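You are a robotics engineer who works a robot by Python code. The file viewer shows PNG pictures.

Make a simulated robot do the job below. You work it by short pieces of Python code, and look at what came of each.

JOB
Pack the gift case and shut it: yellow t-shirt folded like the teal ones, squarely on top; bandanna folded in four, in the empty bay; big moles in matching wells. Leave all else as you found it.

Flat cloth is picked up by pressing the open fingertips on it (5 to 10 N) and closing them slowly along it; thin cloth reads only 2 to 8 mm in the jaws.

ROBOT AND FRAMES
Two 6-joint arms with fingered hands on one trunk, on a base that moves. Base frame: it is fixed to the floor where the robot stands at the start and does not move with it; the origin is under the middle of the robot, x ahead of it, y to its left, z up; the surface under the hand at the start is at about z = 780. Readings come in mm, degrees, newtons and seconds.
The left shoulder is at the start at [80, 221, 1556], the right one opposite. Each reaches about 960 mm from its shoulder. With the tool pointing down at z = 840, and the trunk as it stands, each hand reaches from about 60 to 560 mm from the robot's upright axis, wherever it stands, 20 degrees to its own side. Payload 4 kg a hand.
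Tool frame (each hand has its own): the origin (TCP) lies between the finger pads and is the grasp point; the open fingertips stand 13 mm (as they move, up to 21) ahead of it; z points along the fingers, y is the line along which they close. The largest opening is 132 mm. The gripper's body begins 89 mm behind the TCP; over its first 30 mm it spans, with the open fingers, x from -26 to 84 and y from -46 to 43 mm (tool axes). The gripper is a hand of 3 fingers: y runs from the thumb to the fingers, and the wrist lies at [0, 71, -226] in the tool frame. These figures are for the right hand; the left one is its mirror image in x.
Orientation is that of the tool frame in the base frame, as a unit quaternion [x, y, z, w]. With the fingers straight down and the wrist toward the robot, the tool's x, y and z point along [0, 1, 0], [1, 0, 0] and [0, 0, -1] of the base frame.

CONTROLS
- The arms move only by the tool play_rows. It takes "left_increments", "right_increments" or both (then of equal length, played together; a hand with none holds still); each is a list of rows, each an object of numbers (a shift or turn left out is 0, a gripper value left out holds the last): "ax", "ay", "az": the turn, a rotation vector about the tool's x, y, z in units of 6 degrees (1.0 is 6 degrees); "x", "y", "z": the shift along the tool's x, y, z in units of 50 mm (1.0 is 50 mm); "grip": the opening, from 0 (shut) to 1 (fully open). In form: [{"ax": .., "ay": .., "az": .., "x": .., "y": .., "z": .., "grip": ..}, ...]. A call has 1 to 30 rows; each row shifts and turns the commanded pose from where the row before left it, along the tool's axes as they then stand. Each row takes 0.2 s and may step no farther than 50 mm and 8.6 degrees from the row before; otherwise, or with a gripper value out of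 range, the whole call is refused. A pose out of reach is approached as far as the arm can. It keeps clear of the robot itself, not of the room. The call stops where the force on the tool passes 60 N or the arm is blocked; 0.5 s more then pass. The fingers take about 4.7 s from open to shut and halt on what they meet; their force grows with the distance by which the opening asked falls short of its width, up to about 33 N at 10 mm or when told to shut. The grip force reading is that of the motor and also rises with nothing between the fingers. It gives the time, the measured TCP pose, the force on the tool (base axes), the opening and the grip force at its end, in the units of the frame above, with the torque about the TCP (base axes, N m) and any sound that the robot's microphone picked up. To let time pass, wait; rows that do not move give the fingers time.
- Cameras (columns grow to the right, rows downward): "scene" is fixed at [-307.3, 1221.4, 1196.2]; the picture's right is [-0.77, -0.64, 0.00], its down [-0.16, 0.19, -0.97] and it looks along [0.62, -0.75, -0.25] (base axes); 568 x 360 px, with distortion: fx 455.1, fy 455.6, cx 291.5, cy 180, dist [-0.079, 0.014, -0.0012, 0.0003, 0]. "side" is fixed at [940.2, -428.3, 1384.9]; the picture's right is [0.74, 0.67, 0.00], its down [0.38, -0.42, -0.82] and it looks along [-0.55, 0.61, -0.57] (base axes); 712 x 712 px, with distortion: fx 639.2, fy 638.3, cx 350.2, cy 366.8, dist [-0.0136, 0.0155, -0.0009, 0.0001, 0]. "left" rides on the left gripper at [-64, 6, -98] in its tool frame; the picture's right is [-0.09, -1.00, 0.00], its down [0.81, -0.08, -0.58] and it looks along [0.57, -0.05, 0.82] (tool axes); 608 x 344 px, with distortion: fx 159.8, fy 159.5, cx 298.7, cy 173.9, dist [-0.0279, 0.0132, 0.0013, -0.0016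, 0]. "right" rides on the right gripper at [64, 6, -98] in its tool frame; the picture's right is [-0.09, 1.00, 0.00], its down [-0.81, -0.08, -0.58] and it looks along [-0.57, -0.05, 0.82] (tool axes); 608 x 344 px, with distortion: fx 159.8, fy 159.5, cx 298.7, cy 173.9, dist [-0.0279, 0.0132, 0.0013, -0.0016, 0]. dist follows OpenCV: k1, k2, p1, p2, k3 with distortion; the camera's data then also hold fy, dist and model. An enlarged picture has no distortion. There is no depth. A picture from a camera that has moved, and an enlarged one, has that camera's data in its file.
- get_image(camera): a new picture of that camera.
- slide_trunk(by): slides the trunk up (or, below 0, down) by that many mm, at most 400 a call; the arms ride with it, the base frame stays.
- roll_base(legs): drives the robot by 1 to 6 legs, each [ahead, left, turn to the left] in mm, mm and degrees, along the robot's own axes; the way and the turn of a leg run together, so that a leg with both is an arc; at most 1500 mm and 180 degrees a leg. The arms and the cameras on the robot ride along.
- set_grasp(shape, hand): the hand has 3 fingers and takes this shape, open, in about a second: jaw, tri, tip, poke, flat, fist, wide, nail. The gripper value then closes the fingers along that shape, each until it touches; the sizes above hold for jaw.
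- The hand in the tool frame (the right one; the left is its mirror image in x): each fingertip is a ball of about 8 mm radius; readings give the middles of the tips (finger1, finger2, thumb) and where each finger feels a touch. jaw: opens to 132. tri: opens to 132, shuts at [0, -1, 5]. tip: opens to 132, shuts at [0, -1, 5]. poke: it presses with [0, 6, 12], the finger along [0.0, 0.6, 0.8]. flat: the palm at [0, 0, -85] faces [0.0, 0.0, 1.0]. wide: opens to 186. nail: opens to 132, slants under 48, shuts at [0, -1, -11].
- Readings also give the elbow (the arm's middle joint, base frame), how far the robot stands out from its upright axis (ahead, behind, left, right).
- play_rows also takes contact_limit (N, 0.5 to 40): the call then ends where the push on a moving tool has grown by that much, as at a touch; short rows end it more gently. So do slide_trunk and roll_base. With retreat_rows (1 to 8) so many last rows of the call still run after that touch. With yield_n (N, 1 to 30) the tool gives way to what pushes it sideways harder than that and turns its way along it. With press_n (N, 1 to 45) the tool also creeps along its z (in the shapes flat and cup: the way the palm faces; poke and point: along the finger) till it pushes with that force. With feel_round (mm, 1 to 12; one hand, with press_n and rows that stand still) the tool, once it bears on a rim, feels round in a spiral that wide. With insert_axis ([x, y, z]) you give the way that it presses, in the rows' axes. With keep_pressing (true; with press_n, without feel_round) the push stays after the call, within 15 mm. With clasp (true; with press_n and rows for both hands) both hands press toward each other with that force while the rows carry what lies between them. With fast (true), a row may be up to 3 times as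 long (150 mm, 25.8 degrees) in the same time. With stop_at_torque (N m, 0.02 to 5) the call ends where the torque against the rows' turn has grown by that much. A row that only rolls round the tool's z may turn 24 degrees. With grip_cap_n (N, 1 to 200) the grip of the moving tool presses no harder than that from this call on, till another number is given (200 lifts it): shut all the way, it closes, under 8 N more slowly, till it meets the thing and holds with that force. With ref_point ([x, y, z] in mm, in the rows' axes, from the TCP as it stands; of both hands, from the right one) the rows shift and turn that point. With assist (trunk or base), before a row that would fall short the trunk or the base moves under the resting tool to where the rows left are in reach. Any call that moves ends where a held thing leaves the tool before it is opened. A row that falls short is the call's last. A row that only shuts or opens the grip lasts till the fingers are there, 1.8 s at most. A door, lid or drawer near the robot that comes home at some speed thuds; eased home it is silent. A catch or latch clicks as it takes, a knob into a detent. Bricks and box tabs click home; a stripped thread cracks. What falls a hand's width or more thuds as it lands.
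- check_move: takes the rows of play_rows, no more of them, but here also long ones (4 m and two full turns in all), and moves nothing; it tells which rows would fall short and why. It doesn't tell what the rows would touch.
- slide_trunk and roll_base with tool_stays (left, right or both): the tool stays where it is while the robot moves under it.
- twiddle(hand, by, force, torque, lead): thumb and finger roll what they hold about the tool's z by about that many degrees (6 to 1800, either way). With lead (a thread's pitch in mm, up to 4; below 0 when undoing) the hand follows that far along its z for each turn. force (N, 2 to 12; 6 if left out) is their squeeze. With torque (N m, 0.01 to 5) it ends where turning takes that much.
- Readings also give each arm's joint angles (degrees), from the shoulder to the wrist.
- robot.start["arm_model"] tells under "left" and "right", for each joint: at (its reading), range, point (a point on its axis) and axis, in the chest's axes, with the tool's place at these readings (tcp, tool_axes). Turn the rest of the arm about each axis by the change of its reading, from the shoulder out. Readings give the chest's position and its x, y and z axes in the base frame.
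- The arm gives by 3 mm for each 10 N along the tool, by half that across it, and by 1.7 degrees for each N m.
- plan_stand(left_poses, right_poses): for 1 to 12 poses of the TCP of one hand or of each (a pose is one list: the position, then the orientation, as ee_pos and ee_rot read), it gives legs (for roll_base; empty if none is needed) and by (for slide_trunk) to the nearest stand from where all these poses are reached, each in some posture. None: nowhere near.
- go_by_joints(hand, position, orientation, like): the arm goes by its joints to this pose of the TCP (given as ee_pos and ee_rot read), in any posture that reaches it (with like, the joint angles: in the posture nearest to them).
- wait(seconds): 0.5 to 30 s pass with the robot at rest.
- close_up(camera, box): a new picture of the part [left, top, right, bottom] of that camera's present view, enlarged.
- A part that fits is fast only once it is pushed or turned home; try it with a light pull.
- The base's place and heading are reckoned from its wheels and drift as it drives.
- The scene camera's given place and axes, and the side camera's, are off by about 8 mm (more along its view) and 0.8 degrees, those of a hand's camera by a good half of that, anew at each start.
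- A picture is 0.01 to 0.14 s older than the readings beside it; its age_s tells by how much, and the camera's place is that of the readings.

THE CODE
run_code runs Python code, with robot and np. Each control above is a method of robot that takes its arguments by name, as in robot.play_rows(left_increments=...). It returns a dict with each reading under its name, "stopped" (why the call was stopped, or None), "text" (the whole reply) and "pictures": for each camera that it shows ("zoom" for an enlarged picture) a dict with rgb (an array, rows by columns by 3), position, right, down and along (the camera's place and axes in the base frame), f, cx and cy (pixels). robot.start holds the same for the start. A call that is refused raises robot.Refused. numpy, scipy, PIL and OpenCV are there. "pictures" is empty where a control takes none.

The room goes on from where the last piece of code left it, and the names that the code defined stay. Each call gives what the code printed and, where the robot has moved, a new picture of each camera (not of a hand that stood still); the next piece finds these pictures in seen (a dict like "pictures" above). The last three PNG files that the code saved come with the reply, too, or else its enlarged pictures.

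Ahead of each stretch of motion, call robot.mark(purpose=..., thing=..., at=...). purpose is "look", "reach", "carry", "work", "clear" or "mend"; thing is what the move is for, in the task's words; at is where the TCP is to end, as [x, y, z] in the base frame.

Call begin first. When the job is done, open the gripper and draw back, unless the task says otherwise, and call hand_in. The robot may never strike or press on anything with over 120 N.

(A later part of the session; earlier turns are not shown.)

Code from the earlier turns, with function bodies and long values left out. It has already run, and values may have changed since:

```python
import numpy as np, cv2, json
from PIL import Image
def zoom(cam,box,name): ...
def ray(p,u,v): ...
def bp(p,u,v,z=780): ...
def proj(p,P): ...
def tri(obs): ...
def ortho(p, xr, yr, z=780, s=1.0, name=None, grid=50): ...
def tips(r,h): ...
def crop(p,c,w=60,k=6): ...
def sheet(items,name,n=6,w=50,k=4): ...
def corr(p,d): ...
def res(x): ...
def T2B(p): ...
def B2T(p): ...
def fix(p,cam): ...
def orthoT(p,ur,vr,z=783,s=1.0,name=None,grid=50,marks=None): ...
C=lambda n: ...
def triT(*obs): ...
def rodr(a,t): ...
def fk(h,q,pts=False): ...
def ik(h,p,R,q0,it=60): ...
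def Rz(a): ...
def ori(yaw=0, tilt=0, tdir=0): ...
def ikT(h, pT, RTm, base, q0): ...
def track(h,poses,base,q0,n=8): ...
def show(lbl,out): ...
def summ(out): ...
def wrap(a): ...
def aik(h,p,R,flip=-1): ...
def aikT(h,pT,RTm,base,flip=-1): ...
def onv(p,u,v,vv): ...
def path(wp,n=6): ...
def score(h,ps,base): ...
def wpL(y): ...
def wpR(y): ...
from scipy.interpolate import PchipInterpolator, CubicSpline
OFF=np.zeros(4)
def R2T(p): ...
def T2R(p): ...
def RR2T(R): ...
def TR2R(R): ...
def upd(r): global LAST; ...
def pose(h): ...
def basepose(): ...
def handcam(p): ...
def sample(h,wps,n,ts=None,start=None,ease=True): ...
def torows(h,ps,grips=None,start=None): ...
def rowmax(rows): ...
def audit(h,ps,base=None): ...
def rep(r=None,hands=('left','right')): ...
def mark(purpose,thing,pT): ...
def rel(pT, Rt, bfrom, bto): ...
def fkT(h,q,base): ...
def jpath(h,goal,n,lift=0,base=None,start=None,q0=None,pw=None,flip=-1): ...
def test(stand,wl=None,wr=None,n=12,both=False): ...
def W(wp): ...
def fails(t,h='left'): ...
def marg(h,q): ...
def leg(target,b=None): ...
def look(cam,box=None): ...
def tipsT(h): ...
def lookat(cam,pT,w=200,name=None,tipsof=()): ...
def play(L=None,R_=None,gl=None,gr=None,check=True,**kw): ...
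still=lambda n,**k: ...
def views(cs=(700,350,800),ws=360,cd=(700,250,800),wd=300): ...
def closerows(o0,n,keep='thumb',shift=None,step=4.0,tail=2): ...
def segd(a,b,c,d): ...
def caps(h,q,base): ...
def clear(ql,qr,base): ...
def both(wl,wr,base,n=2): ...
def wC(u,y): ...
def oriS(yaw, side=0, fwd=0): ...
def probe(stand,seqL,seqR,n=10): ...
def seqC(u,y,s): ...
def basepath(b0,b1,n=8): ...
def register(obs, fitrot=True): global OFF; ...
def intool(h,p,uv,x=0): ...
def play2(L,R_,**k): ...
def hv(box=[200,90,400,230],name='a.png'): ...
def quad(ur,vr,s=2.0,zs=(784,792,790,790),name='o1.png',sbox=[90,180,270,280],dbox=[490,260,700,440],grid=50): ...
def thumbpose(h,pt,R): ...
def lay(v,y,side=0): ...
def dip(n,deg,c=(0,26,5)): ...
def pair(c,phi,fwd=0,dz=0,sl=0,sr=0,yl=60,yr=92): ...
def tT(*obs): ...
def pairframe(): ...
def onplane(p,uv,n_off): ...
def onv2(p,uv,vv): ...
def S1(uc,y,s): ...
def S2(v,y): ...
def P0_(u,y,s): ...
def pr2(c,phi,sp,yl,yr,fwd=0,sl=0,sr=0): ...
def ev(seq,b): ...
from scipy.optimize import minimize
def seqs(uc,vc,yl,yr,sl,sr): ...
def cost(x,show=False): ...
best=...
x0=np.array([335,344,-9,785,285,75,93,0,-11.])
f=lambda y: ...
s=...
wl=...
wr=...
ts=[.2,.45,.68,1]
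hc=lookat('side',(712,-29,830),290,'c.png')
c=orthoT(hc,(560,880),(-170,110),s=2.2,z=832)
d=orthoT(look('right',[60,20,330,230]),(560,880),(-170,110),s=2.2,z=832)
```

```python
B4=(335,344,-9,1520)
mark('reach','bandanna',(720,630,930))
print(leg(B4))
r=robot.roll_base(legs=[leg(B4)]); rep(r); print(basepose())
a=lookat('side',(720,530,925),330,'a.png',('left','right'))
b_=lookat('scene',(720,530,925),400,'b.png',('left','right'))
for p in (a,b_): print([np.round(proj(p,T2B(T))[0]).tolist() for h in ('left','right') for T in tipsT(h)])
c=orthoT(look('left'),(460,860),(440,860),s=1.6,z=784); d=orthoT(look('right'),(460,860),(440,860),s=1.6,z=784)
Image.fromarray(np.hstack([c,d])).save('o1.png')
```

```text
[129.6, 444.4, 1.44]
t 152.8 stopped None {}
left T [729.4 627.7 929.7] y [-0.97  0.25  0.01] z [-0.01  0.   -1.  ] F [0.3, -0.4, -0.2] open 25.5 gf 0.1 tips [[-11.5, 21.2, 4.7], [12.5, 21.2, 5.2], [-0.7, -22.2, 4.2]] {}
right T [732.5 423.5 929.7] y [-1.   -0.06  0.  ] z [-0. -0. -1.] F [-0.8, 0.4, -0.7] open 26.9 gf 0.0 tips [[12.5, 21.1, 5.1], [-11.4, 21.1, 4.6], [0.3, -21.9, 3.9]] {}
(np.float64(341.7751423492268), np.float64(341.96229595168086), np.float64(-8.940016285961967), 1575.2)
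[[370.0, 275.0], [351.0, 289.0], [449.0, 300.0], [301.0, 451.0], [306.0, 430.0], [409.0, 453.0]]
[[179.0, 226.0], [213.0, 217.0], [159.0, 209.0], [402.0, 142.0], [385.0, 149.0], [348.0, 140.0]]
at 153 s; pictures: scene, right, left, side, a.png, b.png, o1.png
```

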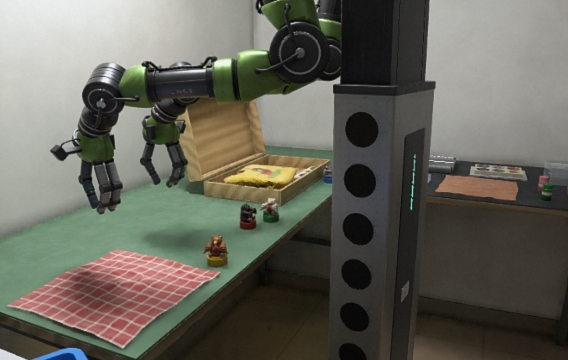

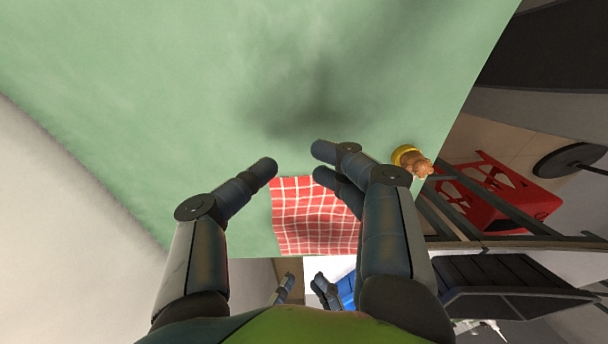

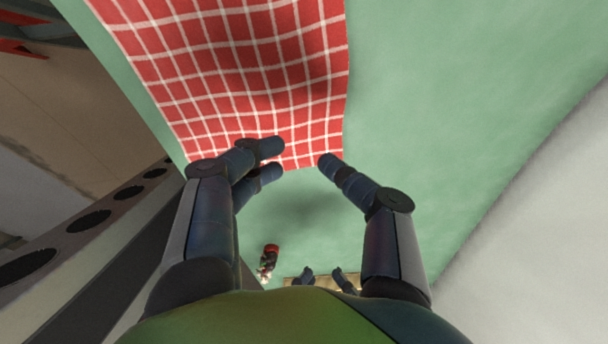

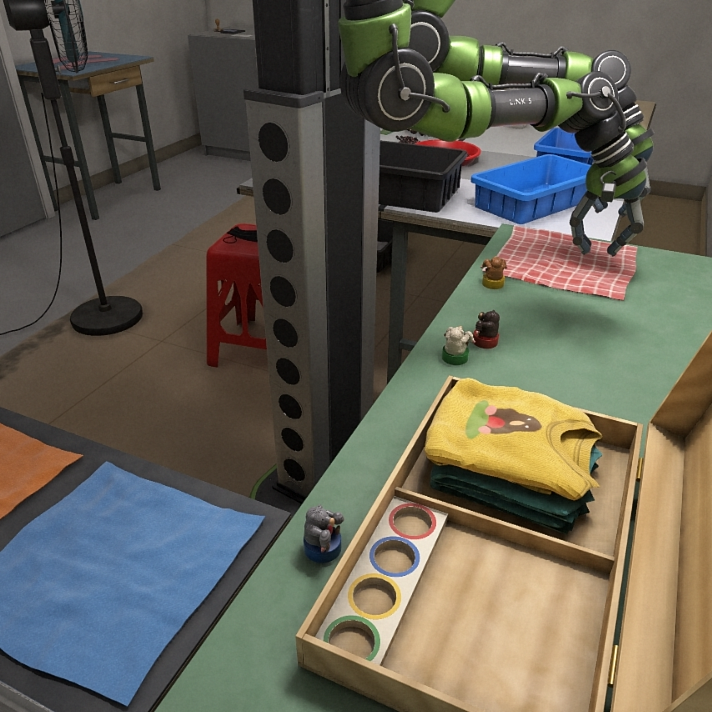

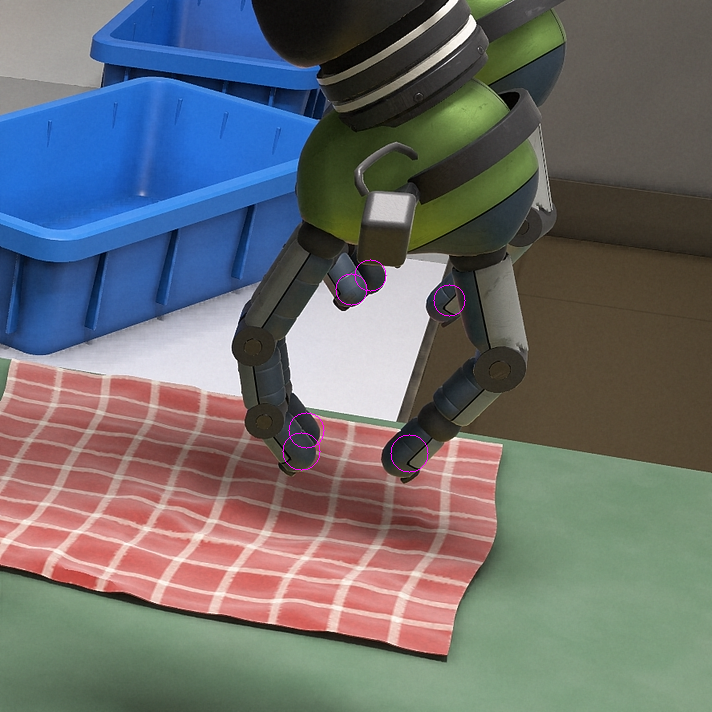

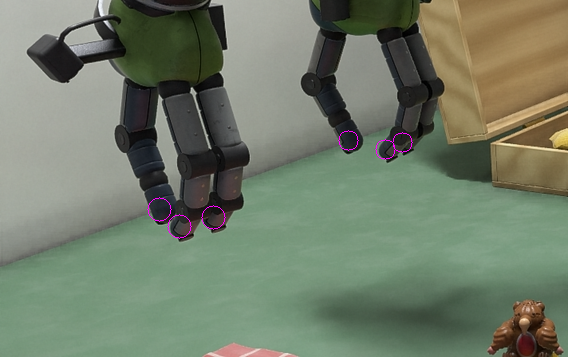

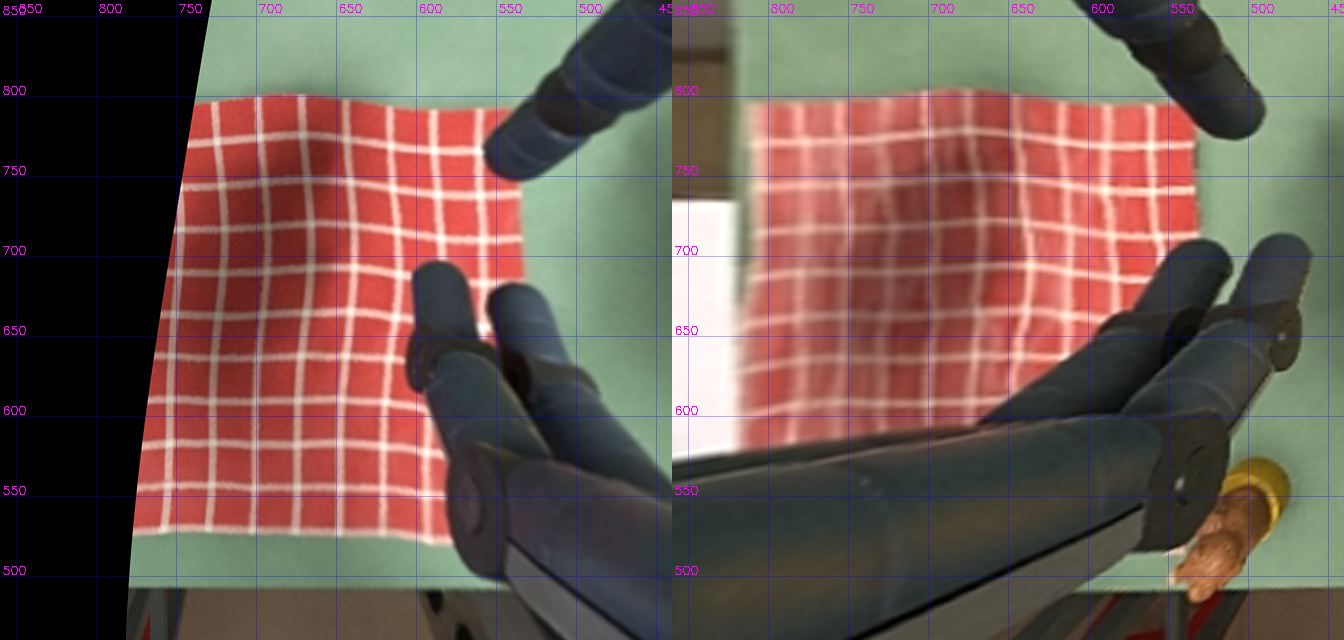

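```python
OFF[0]-=1.5
mark('reach','bandanna',(654,786,796))
r=robot.slide_trunk(by=-55); rep(r)
L=sample('left',[((680,745,858),oriS(166)),((654,786,822),oriS(168)),((654,786,798),oriS(168))],13,ts=[.45,.78,1])
R_=sample('right',[((677,525,858),oriS(183)),((651,562,822),oriS(182)),((651,562,798),oriS(182))],13,ts=[.45,.78,1])
play2(L,R_,gl=27,gr=27)
hv([100,60,500,290]); lookat('scene',(651,674,790),360,'b.png');
a=orthoT(look('left'),(490,820),(700,840),s=2.6,z=783,marks=list(tipsT('left'))); b=orthoT(look('right'),(490,820),(500,640),s=2.6,z=783,marks=list(tipsT('right')))
Image.fromarray(np.hstack([a,b])).save('c.png')
```

```text
t 154.2 stopped None {}
left T [727.4 625.6 875.7] y [-0.97  0.25  0.  ] z [-0.  0. -1.] F [0.0, 0.1, 0.6] open 25.5 gf 0.0 tips [[-11.5, 21.2, 4.7], [12.5, 21.2, 5.2], [-0.7, -22.2, 4.2]] {}
right T [730.5 421.3 875.8] y [-1.   -0.06  0.  ] z [-0.  0. -1.] F [0.2, 0.4, -0.3] open 26.9 gf 0.1 tips [[12.5, 21.1, 5.1], [-11.4, 21.1, 4.6], [0.3, -21.9, 3.9]] {}
left margin 1.7 maxstep [5. 1. 3. 2. 3. 5.] end q [ 71. -11.  86.  42. -69.  92.]
right margin 15.4 maxstep [2. 2. 5. 1. 1. 4.] end q [-75.  25.  40. -45. -55. -92.]
clear 13
t 158.0 stopped None {}
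left T [653.1 786.2 797.7] y [-0.98  0.21  0.  ] z [-0. -0. -1.] F [0.0, -0.2, 0.2] open 25.5 gf 0.0 tips [[-11.5, 21.2, 4.7], [12.5, 21.2, 5.2], [-0.7, -22.2, 4.2]] {}
right T [651.3 563.4 797.7] y [-1.   -0.04  0.  ] z [-0.   -0.01 -1.  ] F [0.1, -1.0, -0.4] open 26.9 gf 0.1 tips [[12.5, 21.1, 5.1], [-11.4, 21.1, 4.6], [0.3, -21.9, 3.9]] {}
["left joints allow a turn about the tool's z of: [290.0, -50.0]", "right joints allow a turn about the tool's z of: [20.0, -50.0]"]
at 158 s; pictures: scene, right, left, side, a.png, b.png, c.png
```

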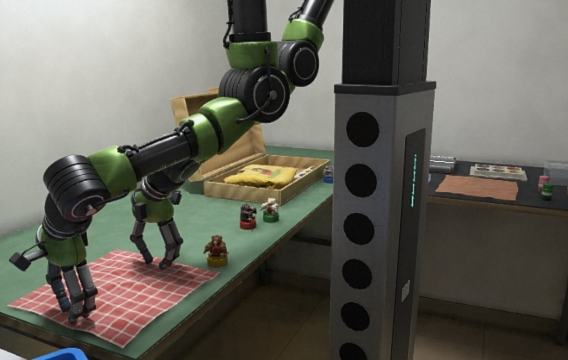

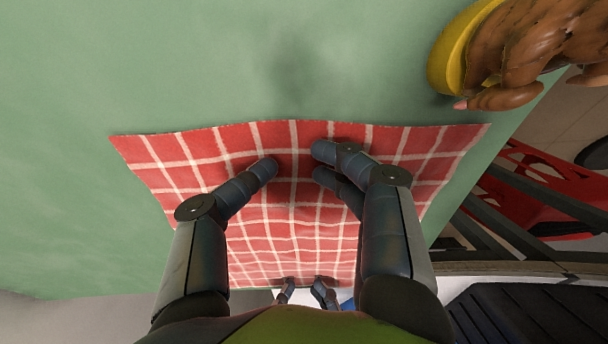

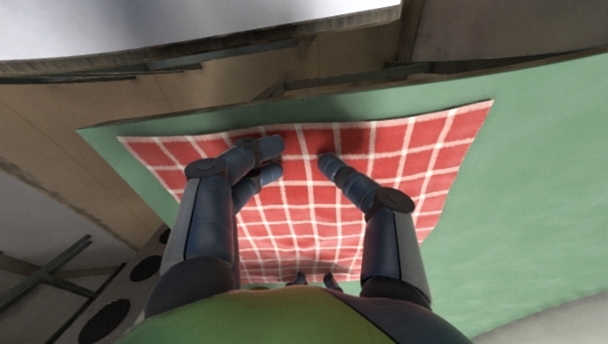

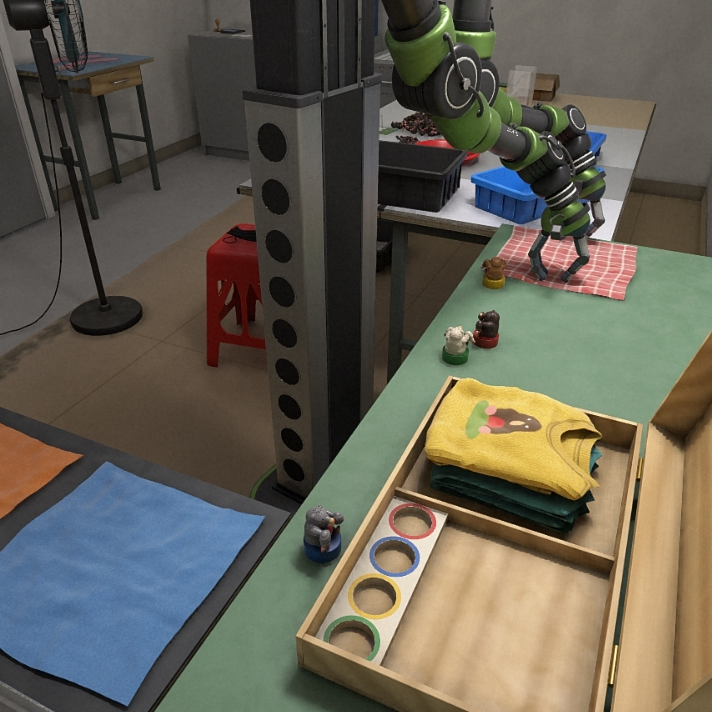

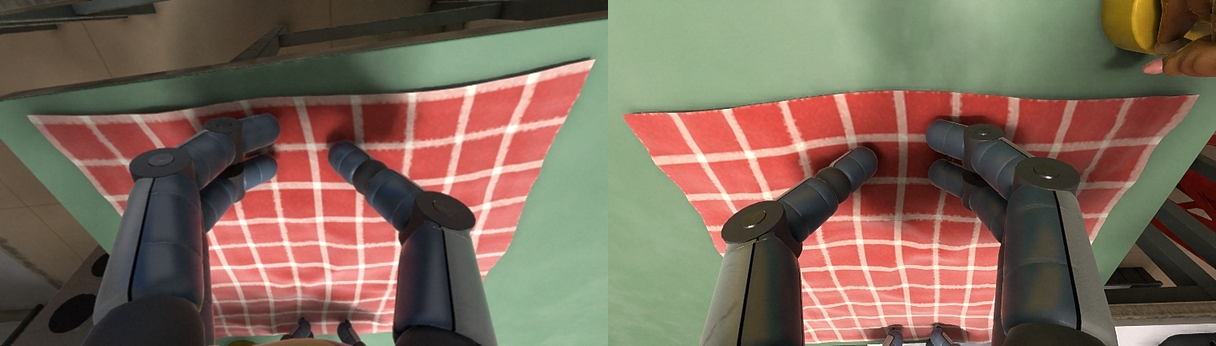

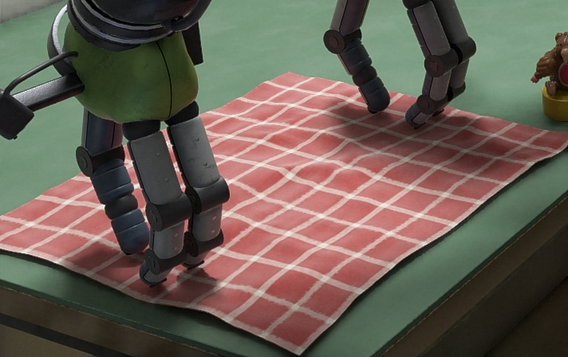

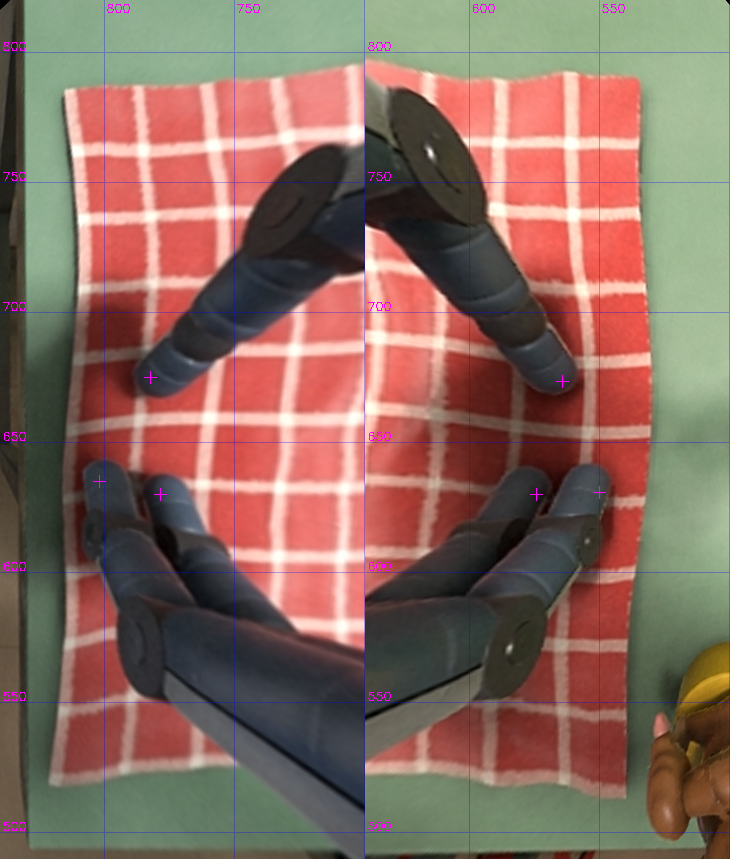

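```python
mark('work','bandanna',(653,786,791))
rows=still(4)+closerows(27,7,None)
r=robot.play_rows(left_increments=rows,right_increments=rows,press_n=6); rep(r); print([l for l in r['text'].split('\n') if 'reach' in l])
hv([200,90,400,230]); lookat('scene',(651,674,790),380,'b.png');
a=orthoT(look('left'),(490,820),(700,840),s=2.6,z=783,marks=list(tipsT('left'))); b=orthoT(look('right'),(490,820),(500,640),s=2.6,z=783,marks=list(tipsT('right')))
Image.fromarray(np.hstack([a,b])).save('c.png')
```

```text
t 160.0 stopped stopped in row 6 (left hand): the held thing left the tool; the commanded pose is now the measured one {}
left T [653.8 786.5 793.9] y [-0.98  0.21  0.  ] z [ 0.  0. -1.] F [0.8, -0.4, 5.6] open 18.2 gf 0.0 tips [[-11.7, 13.3, 4.4], [11.8, 14.5, 4.1], [-0.2, -16.1, 3.2]] {}
right T [650.8 563.  792.8] y [-1.   -0.03 -0.  ] z [ 0. -0. -1.] F [0.2, 0.8, 1.1] open 9.1 gf 11.1 tips [[12.3, 8.1, 2.3], [-11.9, 7.1, 3.1], [0.4, -6.6, 0.5]] {}
[]
at 160 s; pictures: scene, right, left, side, a.png, b.png, c.png
```

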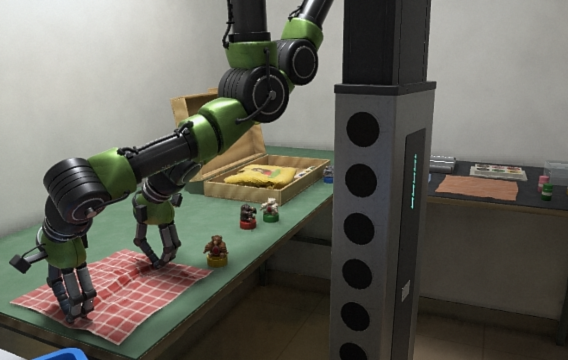

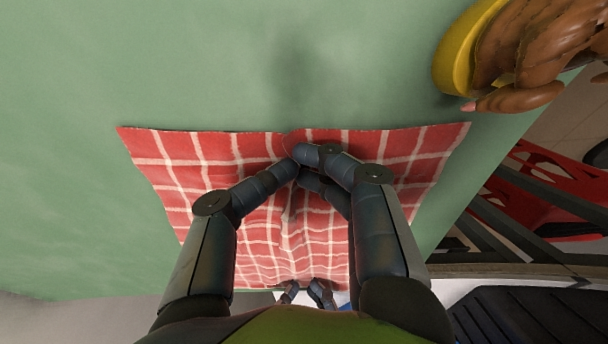

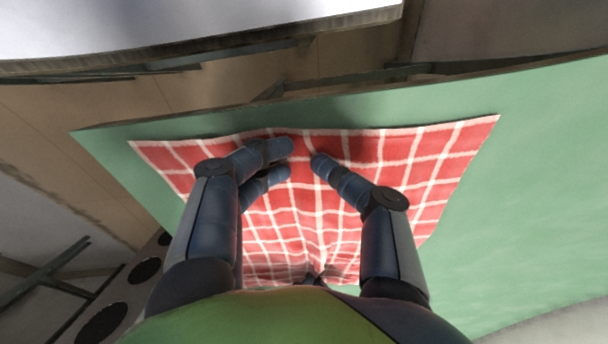

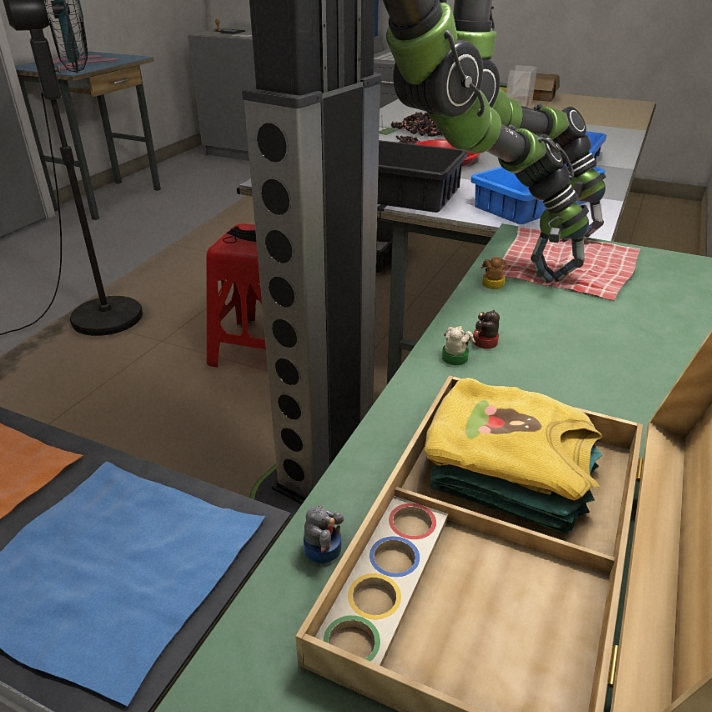

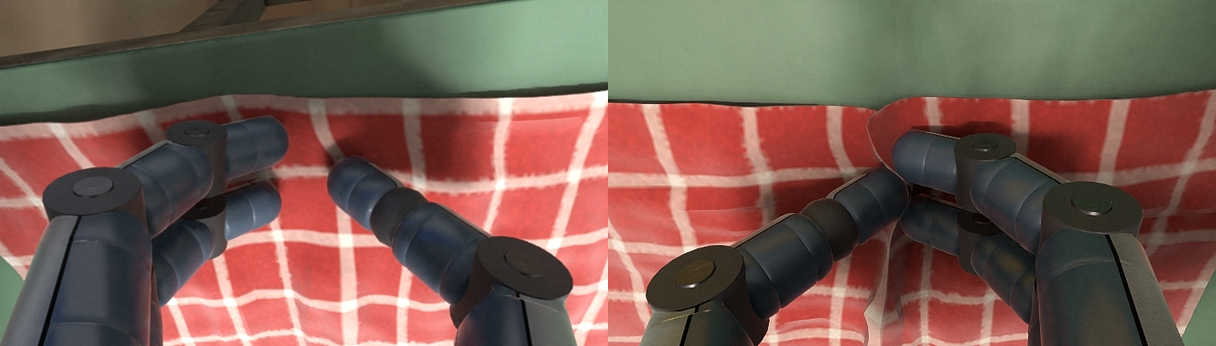

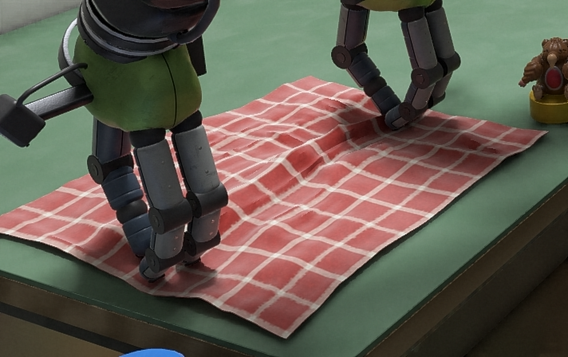

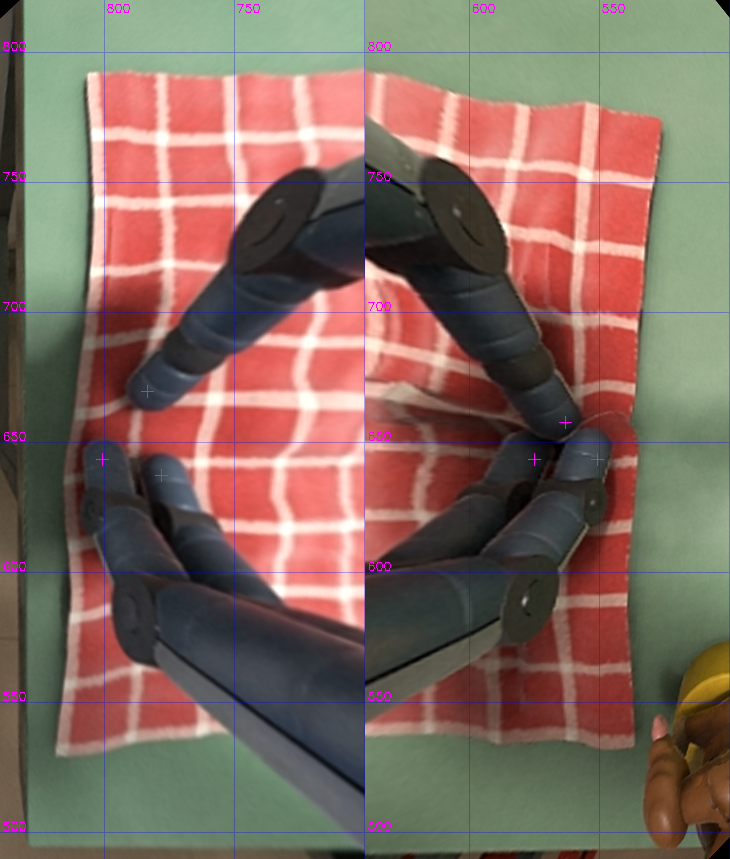

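```python
mark('work','bandanna',(650,787,791))
rl=[dict(y=-3/50,grip=24/132),dict(y=0.0001,grip=24/132)]+dip(2,-3,(0,19,4))+[dict(y=0.0001)]+[dict(y=0.5/50,grip=g/132) for g in (20,16,12,8,4,0)]+[dict(grip=0)]*2
rr=[dict(y=0.0001,grip=0)]+[dict(y=0.0001) for _ in range(len(rl)-1)]
r=robot.play_rows(left_increments=rl,right_increments=rr,press_n=6); rep(r); print([l for l in r['text'].split('\n') if 'reach' in l])
hv([230,110,370,210]); lookat('scene',(651,674,790),380,'b.png');
a=orthoT(look('left'),(490,820),(700,840),s=2.6,z=783,marks=list(tipsT('left'))); b=orthoT(look('right'),(490,820),(500,640),s=2.6,z=783,marks=list(tipsT('right')))
Image.fromarray(np.hstack([a,b])).save('c.png')
```

```text
t 163.5 stopped None {}
left T [653.4 785.8 791.2] y [-0.98  0.21  0.05] z [-0.05  0.01 -1.  ] F [0.3, -2.0, 7.0] open 7.0 gf 33.4 tips [[-12.0, 6.4, 2.2], [11.6, 5.4, 1.7], [0.3, -2.8, -0.4]] {}
right T [650.9 563.1 791.9] y [-1.   -0.03 -0.  ] z [ 0. -0. -1.] F [-1.3, 1.6, 4.3] open 7.0 gf 33.5 tips [[11.7, 4.5, 2.0], [-12.1, 5.1, 1.9], [-0.3, -3.3, -0.5]] {}
[]
at 163 s; pictures: scene, left, side, a.png, b.png, c.png
```

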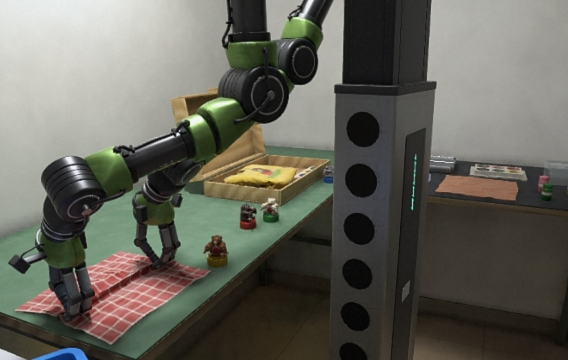

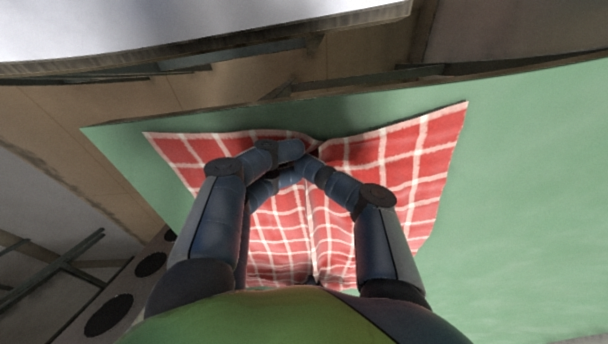

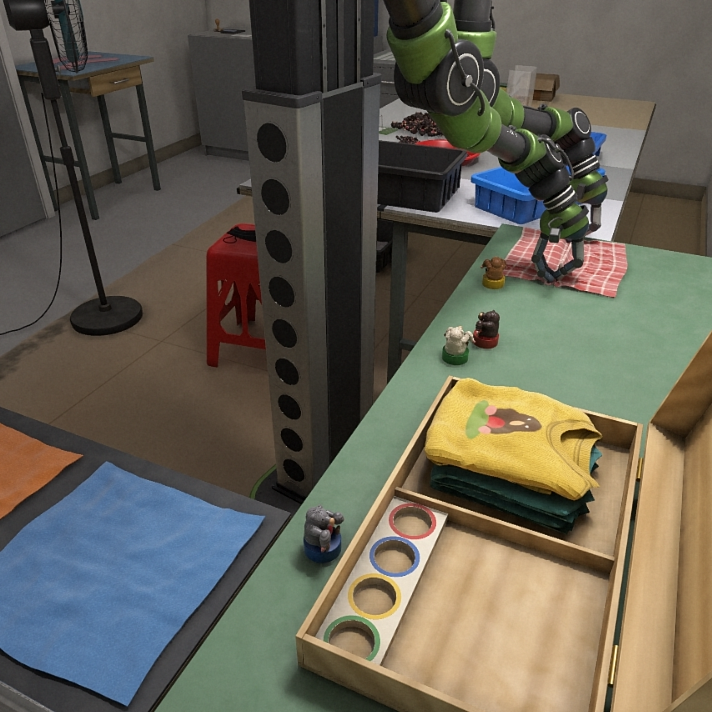

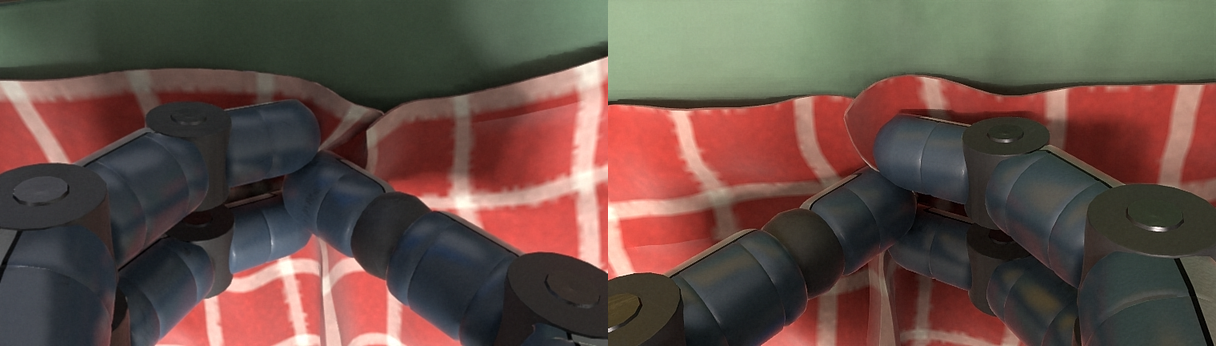

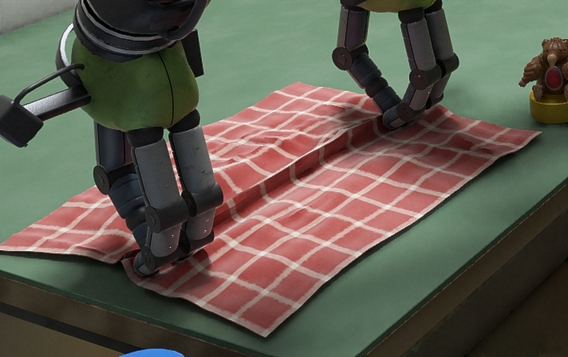

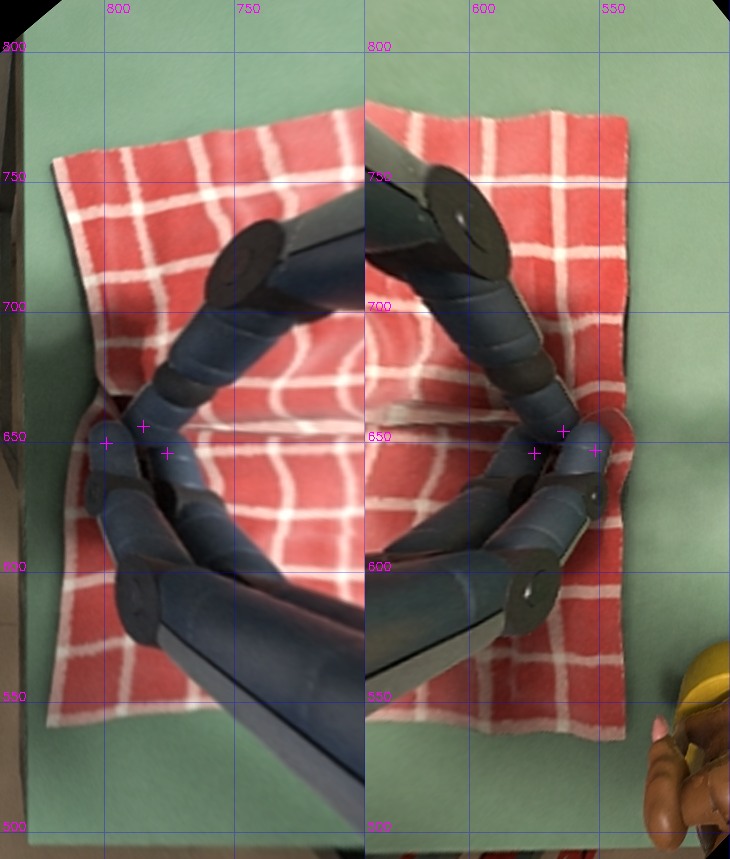

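```python
mark('work','bandanna',(660,780,860))
L=sample('left',[((654,785,815),oriS(168,0,-2)),((657,783,862),oriS(168))],9,ts=[.45,1]); R_=sample('right',[((652,564,815),oriS(182)),((654,562,862),oriS(182))],9,ts=[.45,1])
play2(L,R_)
hv([150,50,450,270]); lookat('scene',(651,674,820),380,'b.png');
```

```text
left margin 10.2 maxstep [0. 0. 2. 0. 1. 1.] end q [ 70. -14. 100.  39. -76. 100.]
right margin 13.2 maxstep [0. 1. 3. 1. 2. 2.] end q [ -75.   19.   61.  -39.  -66. -104.]
clear 9
t 165.8 stopped None {}
left T [657.3 783.4 859.8] y [-0.98  0.21  0.01] z [-0.01 -0.   -1.  ] F [0.1, -0.9, -0.3] open 6.6 gf 33.1 tips [[-12.0, 6.4, 2.2], [11.6, 5.4, 1.7], [0.3, -2.8, -0.4]] {}
right T [654.3 561.5 860.3] y [-1.   -0.03 -0.  ] z [ 0. -0. -1.] F [-0.2, 1.7, -0.4] open 7.0 gf 32.9 tips [[11.7, 4.5, 2.0], [-12.1, 5.1, 1.9], [-0.3, -3.3, -0.5]] {}
["left joints allow a turn about the tool's z of: [60.0, -50.0]", "right joints allow a turn about the tool's z of: [70.0, -50.0]"]
at 166 s; pictures: scene, right, left, side, a.png, b.png
```

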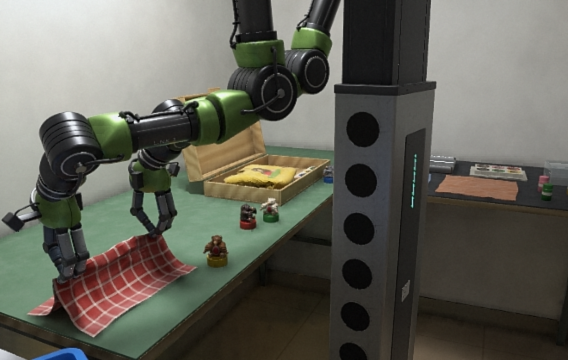

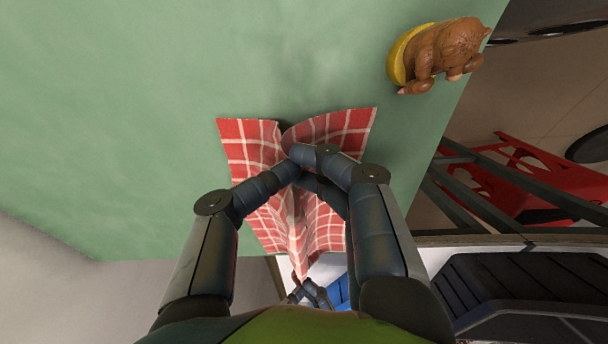

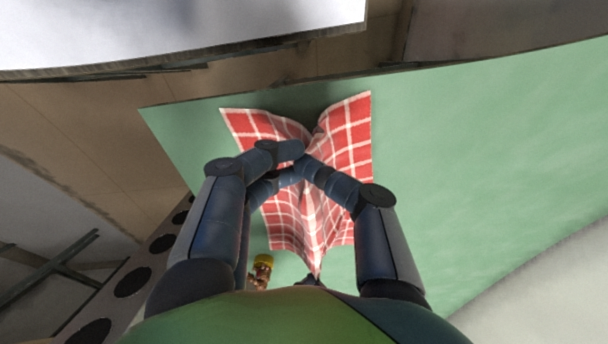

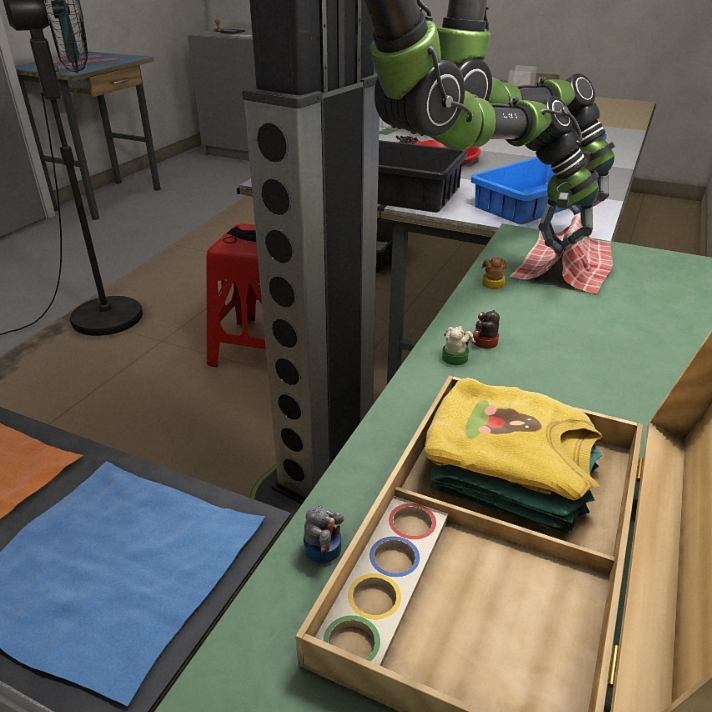

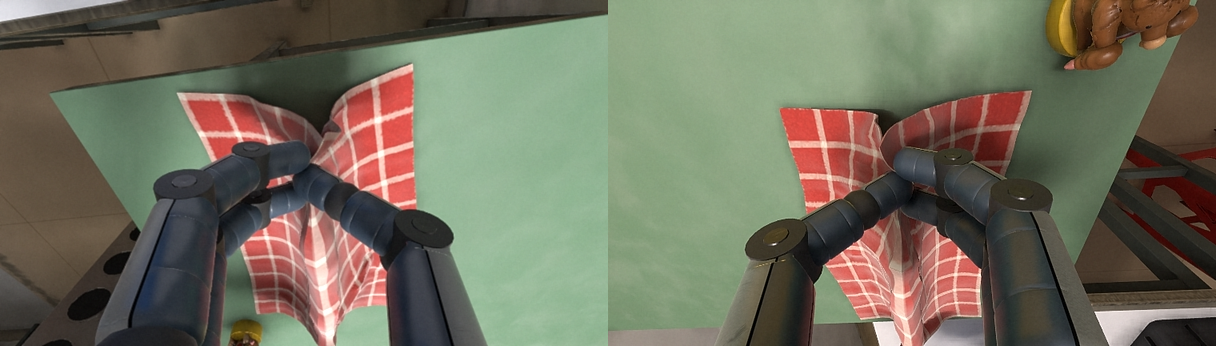

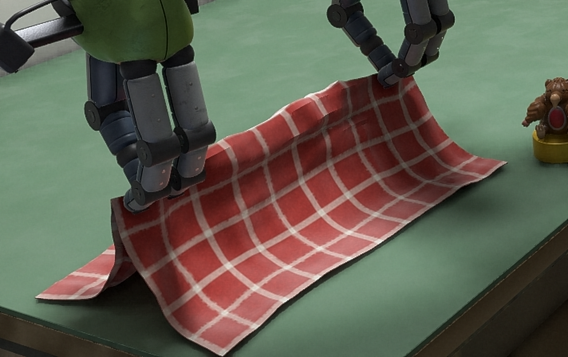

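```python
names=['pose','basepose','tipsT','rep','mark','ori','oriS','sample','jpath','torows','play','play2','audit','still','closerows','dip','thumbpose','pair','pr2','both','ev','aikT','marg','rel','leg','basepath','probe','look','lookat','hv','orthoT','quad','tT','onv','bp','proj','register','keep','T2B','B2T']
print(pose('left'),pose('right'),basepose(),OFF)
p1=look('scene'); p2=look('side')
Image.fromarray(p1['rgb']).resize((1136,720)).save('a.png'); Image.fromarray(p2['rgb']).save('b.png')
lookat('scene',(660,672,830),500,'c.png',('left','right'));
```

```text
(array([657.34803101, 783.35014498, 859.8       ]), array([[-0.20824392, -0.97805739, -0.00618112],
       [-0.97807347,  0.20825582, -0.00134037],
       [ 0.00259821,  0.00576647, -0.99998   ]])) (array([654.30156039, 561.53346613, 860.3       ]), array([[ 0.03497867, -0.99937994,  0.00402948],
       [-0.99938589, -0.03498671, -0.00194381],
       [ 0.00208359, -0.00395902, -0.99998999]])) (np.float64(338.01742607580127), np.float64(339.2972036026789), np.float64(-8.840016285961966), 1520.5) [-10.67634238  -1.76283333   0.          -0.04001629]
at 166 s; pictures: a.png, b.png, c.png
```

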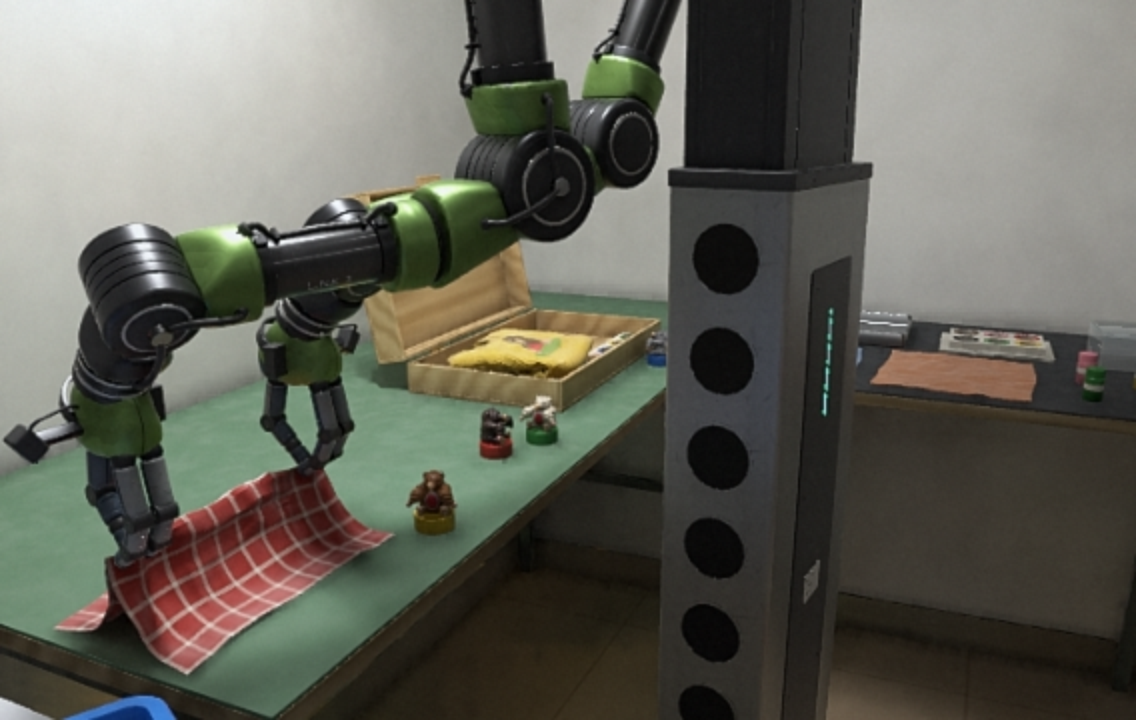

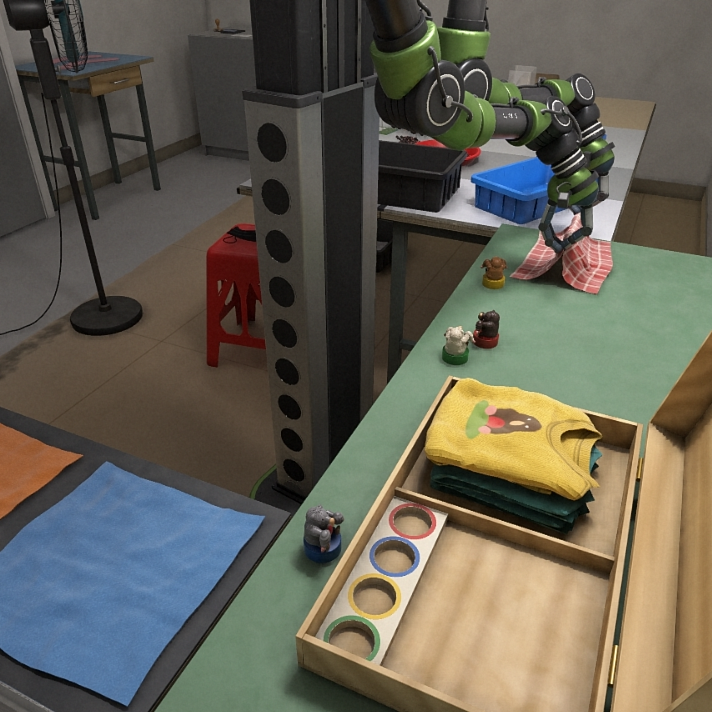

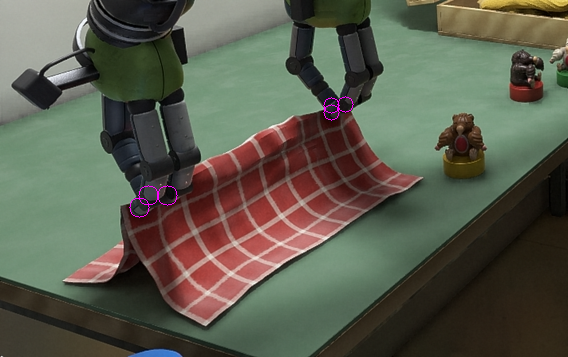

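```python
B=basepose()
def P2(c,phi,fwd=0,yl=77,yr=93,sl=0,sr=-11,sp=221): return pr2(c,phi,sp,yl,yr,fwd,sl,sr)
for uc in (770,785,800):
  for vc in (280,310,340):
    for sgn in (1,-1):
        seq=[P2((uc,vc-sgn*60,915),0),P2((uc,vc,850),0,6*sgn),P2((uc,vc+sgn*60,800),0,12*sgn),P2((uc,vc+sgn*95,800),0,-8*sgn)]
        print(uc,vc,sgn,[tuple(None if x is None else int(round(x)) for x in ev([s],B)) for s in seq])
print(P2((780,280,800),0,12)[0][1].round(2))
```

```text
770 280 1 [(37, 7, 48), (35, 6, 36), (23, 8, 55), (29, 19, 43)]
770 280 -1 [(26, -2, -12), (33, 15, 50), (-99, None, None), (-99, None, None)]
770 310 1 [(34, 4, 34), (37, 4, 23), (24, 8, 48), (31, 19, 33)]
770 310 -1 [(23, -3, -28), (37, 13, 36), (3, 11, 106), (4, 16, 103)]
770 340 1 [(31, 2, 19), (34, 3, 10), (25, 10, 40), (33, 19, 24)]
770 340 -1 [(21, -4, -43), (35, 11, 22), (13, 14, 88), (12, 14, 86)]
785 280 1 [(38, 8, 46), (31, 7, 38), (17, 9, 62), (24, 20, 48)]
785 280 -1 [(26, -1, -13), (29, 16, 52), (-99, None, None), (-99, None, None)]
785 310 1 [(35, 5, 32), (34, 6, 25), (19, 10, 56), (26, 20, 38)]
785 310 -1 [(24, -2, -28), (33, 14, 37), (-99, None, None), (-99, None, None)]
785 340 1 [(32, 3, 17), (35, 4, 13), (20, 12, 46), (28, 20, 29)]
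785 340 -1 [(21, -3, -43), (36, 12, 23), (4, 16, 96), (3, 15, 96)]
800 280 1 [(34, 9, 45), (26, 8, 42), (10, 11, 71), (18, 22, 55)]
800 280 -1 [(27, 0, -13), (24, 17, 54), (-99, None, None), (-99, None, None)]
800 310 1 [(35, 6, 31), (29, 7, 29), (12, 11, 65), (21, 21, 45)]
800 310 -1 [(24, -1, -28), (28, 15, 39), (-99, None, None), (-99, None, None)]
800 340 1 [(32, 4, 16), (32, 6, 17), (14, 10, 54), (23, 22, 36)]
800 340 -1 [(22, -1, -42), (32, 13, 26), (-99, None, None), (-99, None, None)]
[[-0.97  0.22  0.  ]
 [ 0.22  0.95 -0.21]
 [-0.05 -0.2  -0.98]]
at 166 s; pictures: none, as the robot has not moved
```

```python
pl,Rl=pose('left');pr_,Rr=pose('right')
c0=(pl+pr_)/2; dlt=pl-pr_; phi0=np.degrees(np.arctan2(dlt[1],dlt[0])); sp0=np.linalg.norm(dlt)
yl0=np.degrees(np.arctan2(Rl[1,1],Rl[0,1]))%360-phi0; yr0=np.degrees(np.arctan2(Rr[1,1],Rr[0,1]))%360-phi0
print(c0,phi0,sp0,yl0,yr0)
def pairpath(W,ts,n,ease=True):
    # W rows: u,v,z,phi,sp,yl,yr,fwd,sl,sr
    f=PchipInterpolator(ts,np.array(W,float)); s=np.linspace(0,1,n+1)[1:]
    if ease: s=0.65*s+0.35*(0.5-0.5*np.cos(np.pi*s))
    out=[]
    for x in np.clip(s,0,1):
        w=f(x); out.append(pr2(w[:3],w[3],w[4],w[5],w[6],w[7],w[8],w[9]))
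    return out
W=[[*c0,phi0,sp0,yl0,yr0,0,0,0],
   [660,662,930,88,221,78,93,0,0,0],
   [705,500,955,50,220,77,93,0,0,-5],
   [770,310,952,12,220,77,93,0,0,-11],
   [790,205,945,0,220,77,93,0,0,-11]]
seq=pairpath(W,[0,0.22,0.52,0.82,1],30)
print([tuple(None if x is None else int(round(x)) for x in ev([s],B)) for s in seq])
L=[s[0] for s in seq];Rr_=[s[1] for s in seq]
print(rowmax(torows('left',L)),rowmax(torows('right',Rr_)))
print(robot.check_move(left_increments=torows('left',L),right_increments=torows('right',Rr_))['text'])
print(np.round([s[1][0] for s in seq][::3]))
```

```text
[655.8247957  672.44180556 860.05      ] 89.21313881122413 221.83816173057343 78.76650011612281 92.79187705528196
[(10, 32, 9), (10, 32, 8), (10, 32, 8), (9, 32, 9), (9, 32, 10), (9, 33, 11), (9, 33, 13), (9, 33, 14), (9, 33, 14), (8, 33, 15), (8, 30, 16), (8, 26, 19), (8, 22, 23), (9, 19, 28), (11, 16, 34), (12, 13, 39), (14, 11, 43), (17, 10, 47), (20, 8, 48), (24, 7, 49), (27, 6, 49), (28, 5, 47), (29, 4, 45), (29, 4, 45), (30, 4, 44), (31, 4, 43), (32, 4, 43), (33, 5, 44), (34, 6, 45), (35, 6, 46)]
(np.float64(38.3), np.float64(6.6)) (np.float64(22.7), np.float64(6.6))
every row is in reach
left fingertips at the last pose, as now bent (base frame): [[824.0, 464.0, 944.0], [800.0, 462.0, 944.0], [812.0, 454.0, 946.0]]
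right fingertips at the last pose, as now bent (base frame): [[590.0, 396.0, 939.0], [612.0, 403.0, 944.0], [604.0, 391.0, 945.0]]
[[654. 561. 869.]
 [655. 559. 900.]
 [656. 553. 926.]
 [652. 528. 941.]
 [640. 466. 952.]
 [634. 407. 955.]
 [642. 357. 954.]
 [656. 310. 953.]
 [668. 266. 951.]
 [676. 227. 947.]]
at 166 s; pictures: scene, side
```

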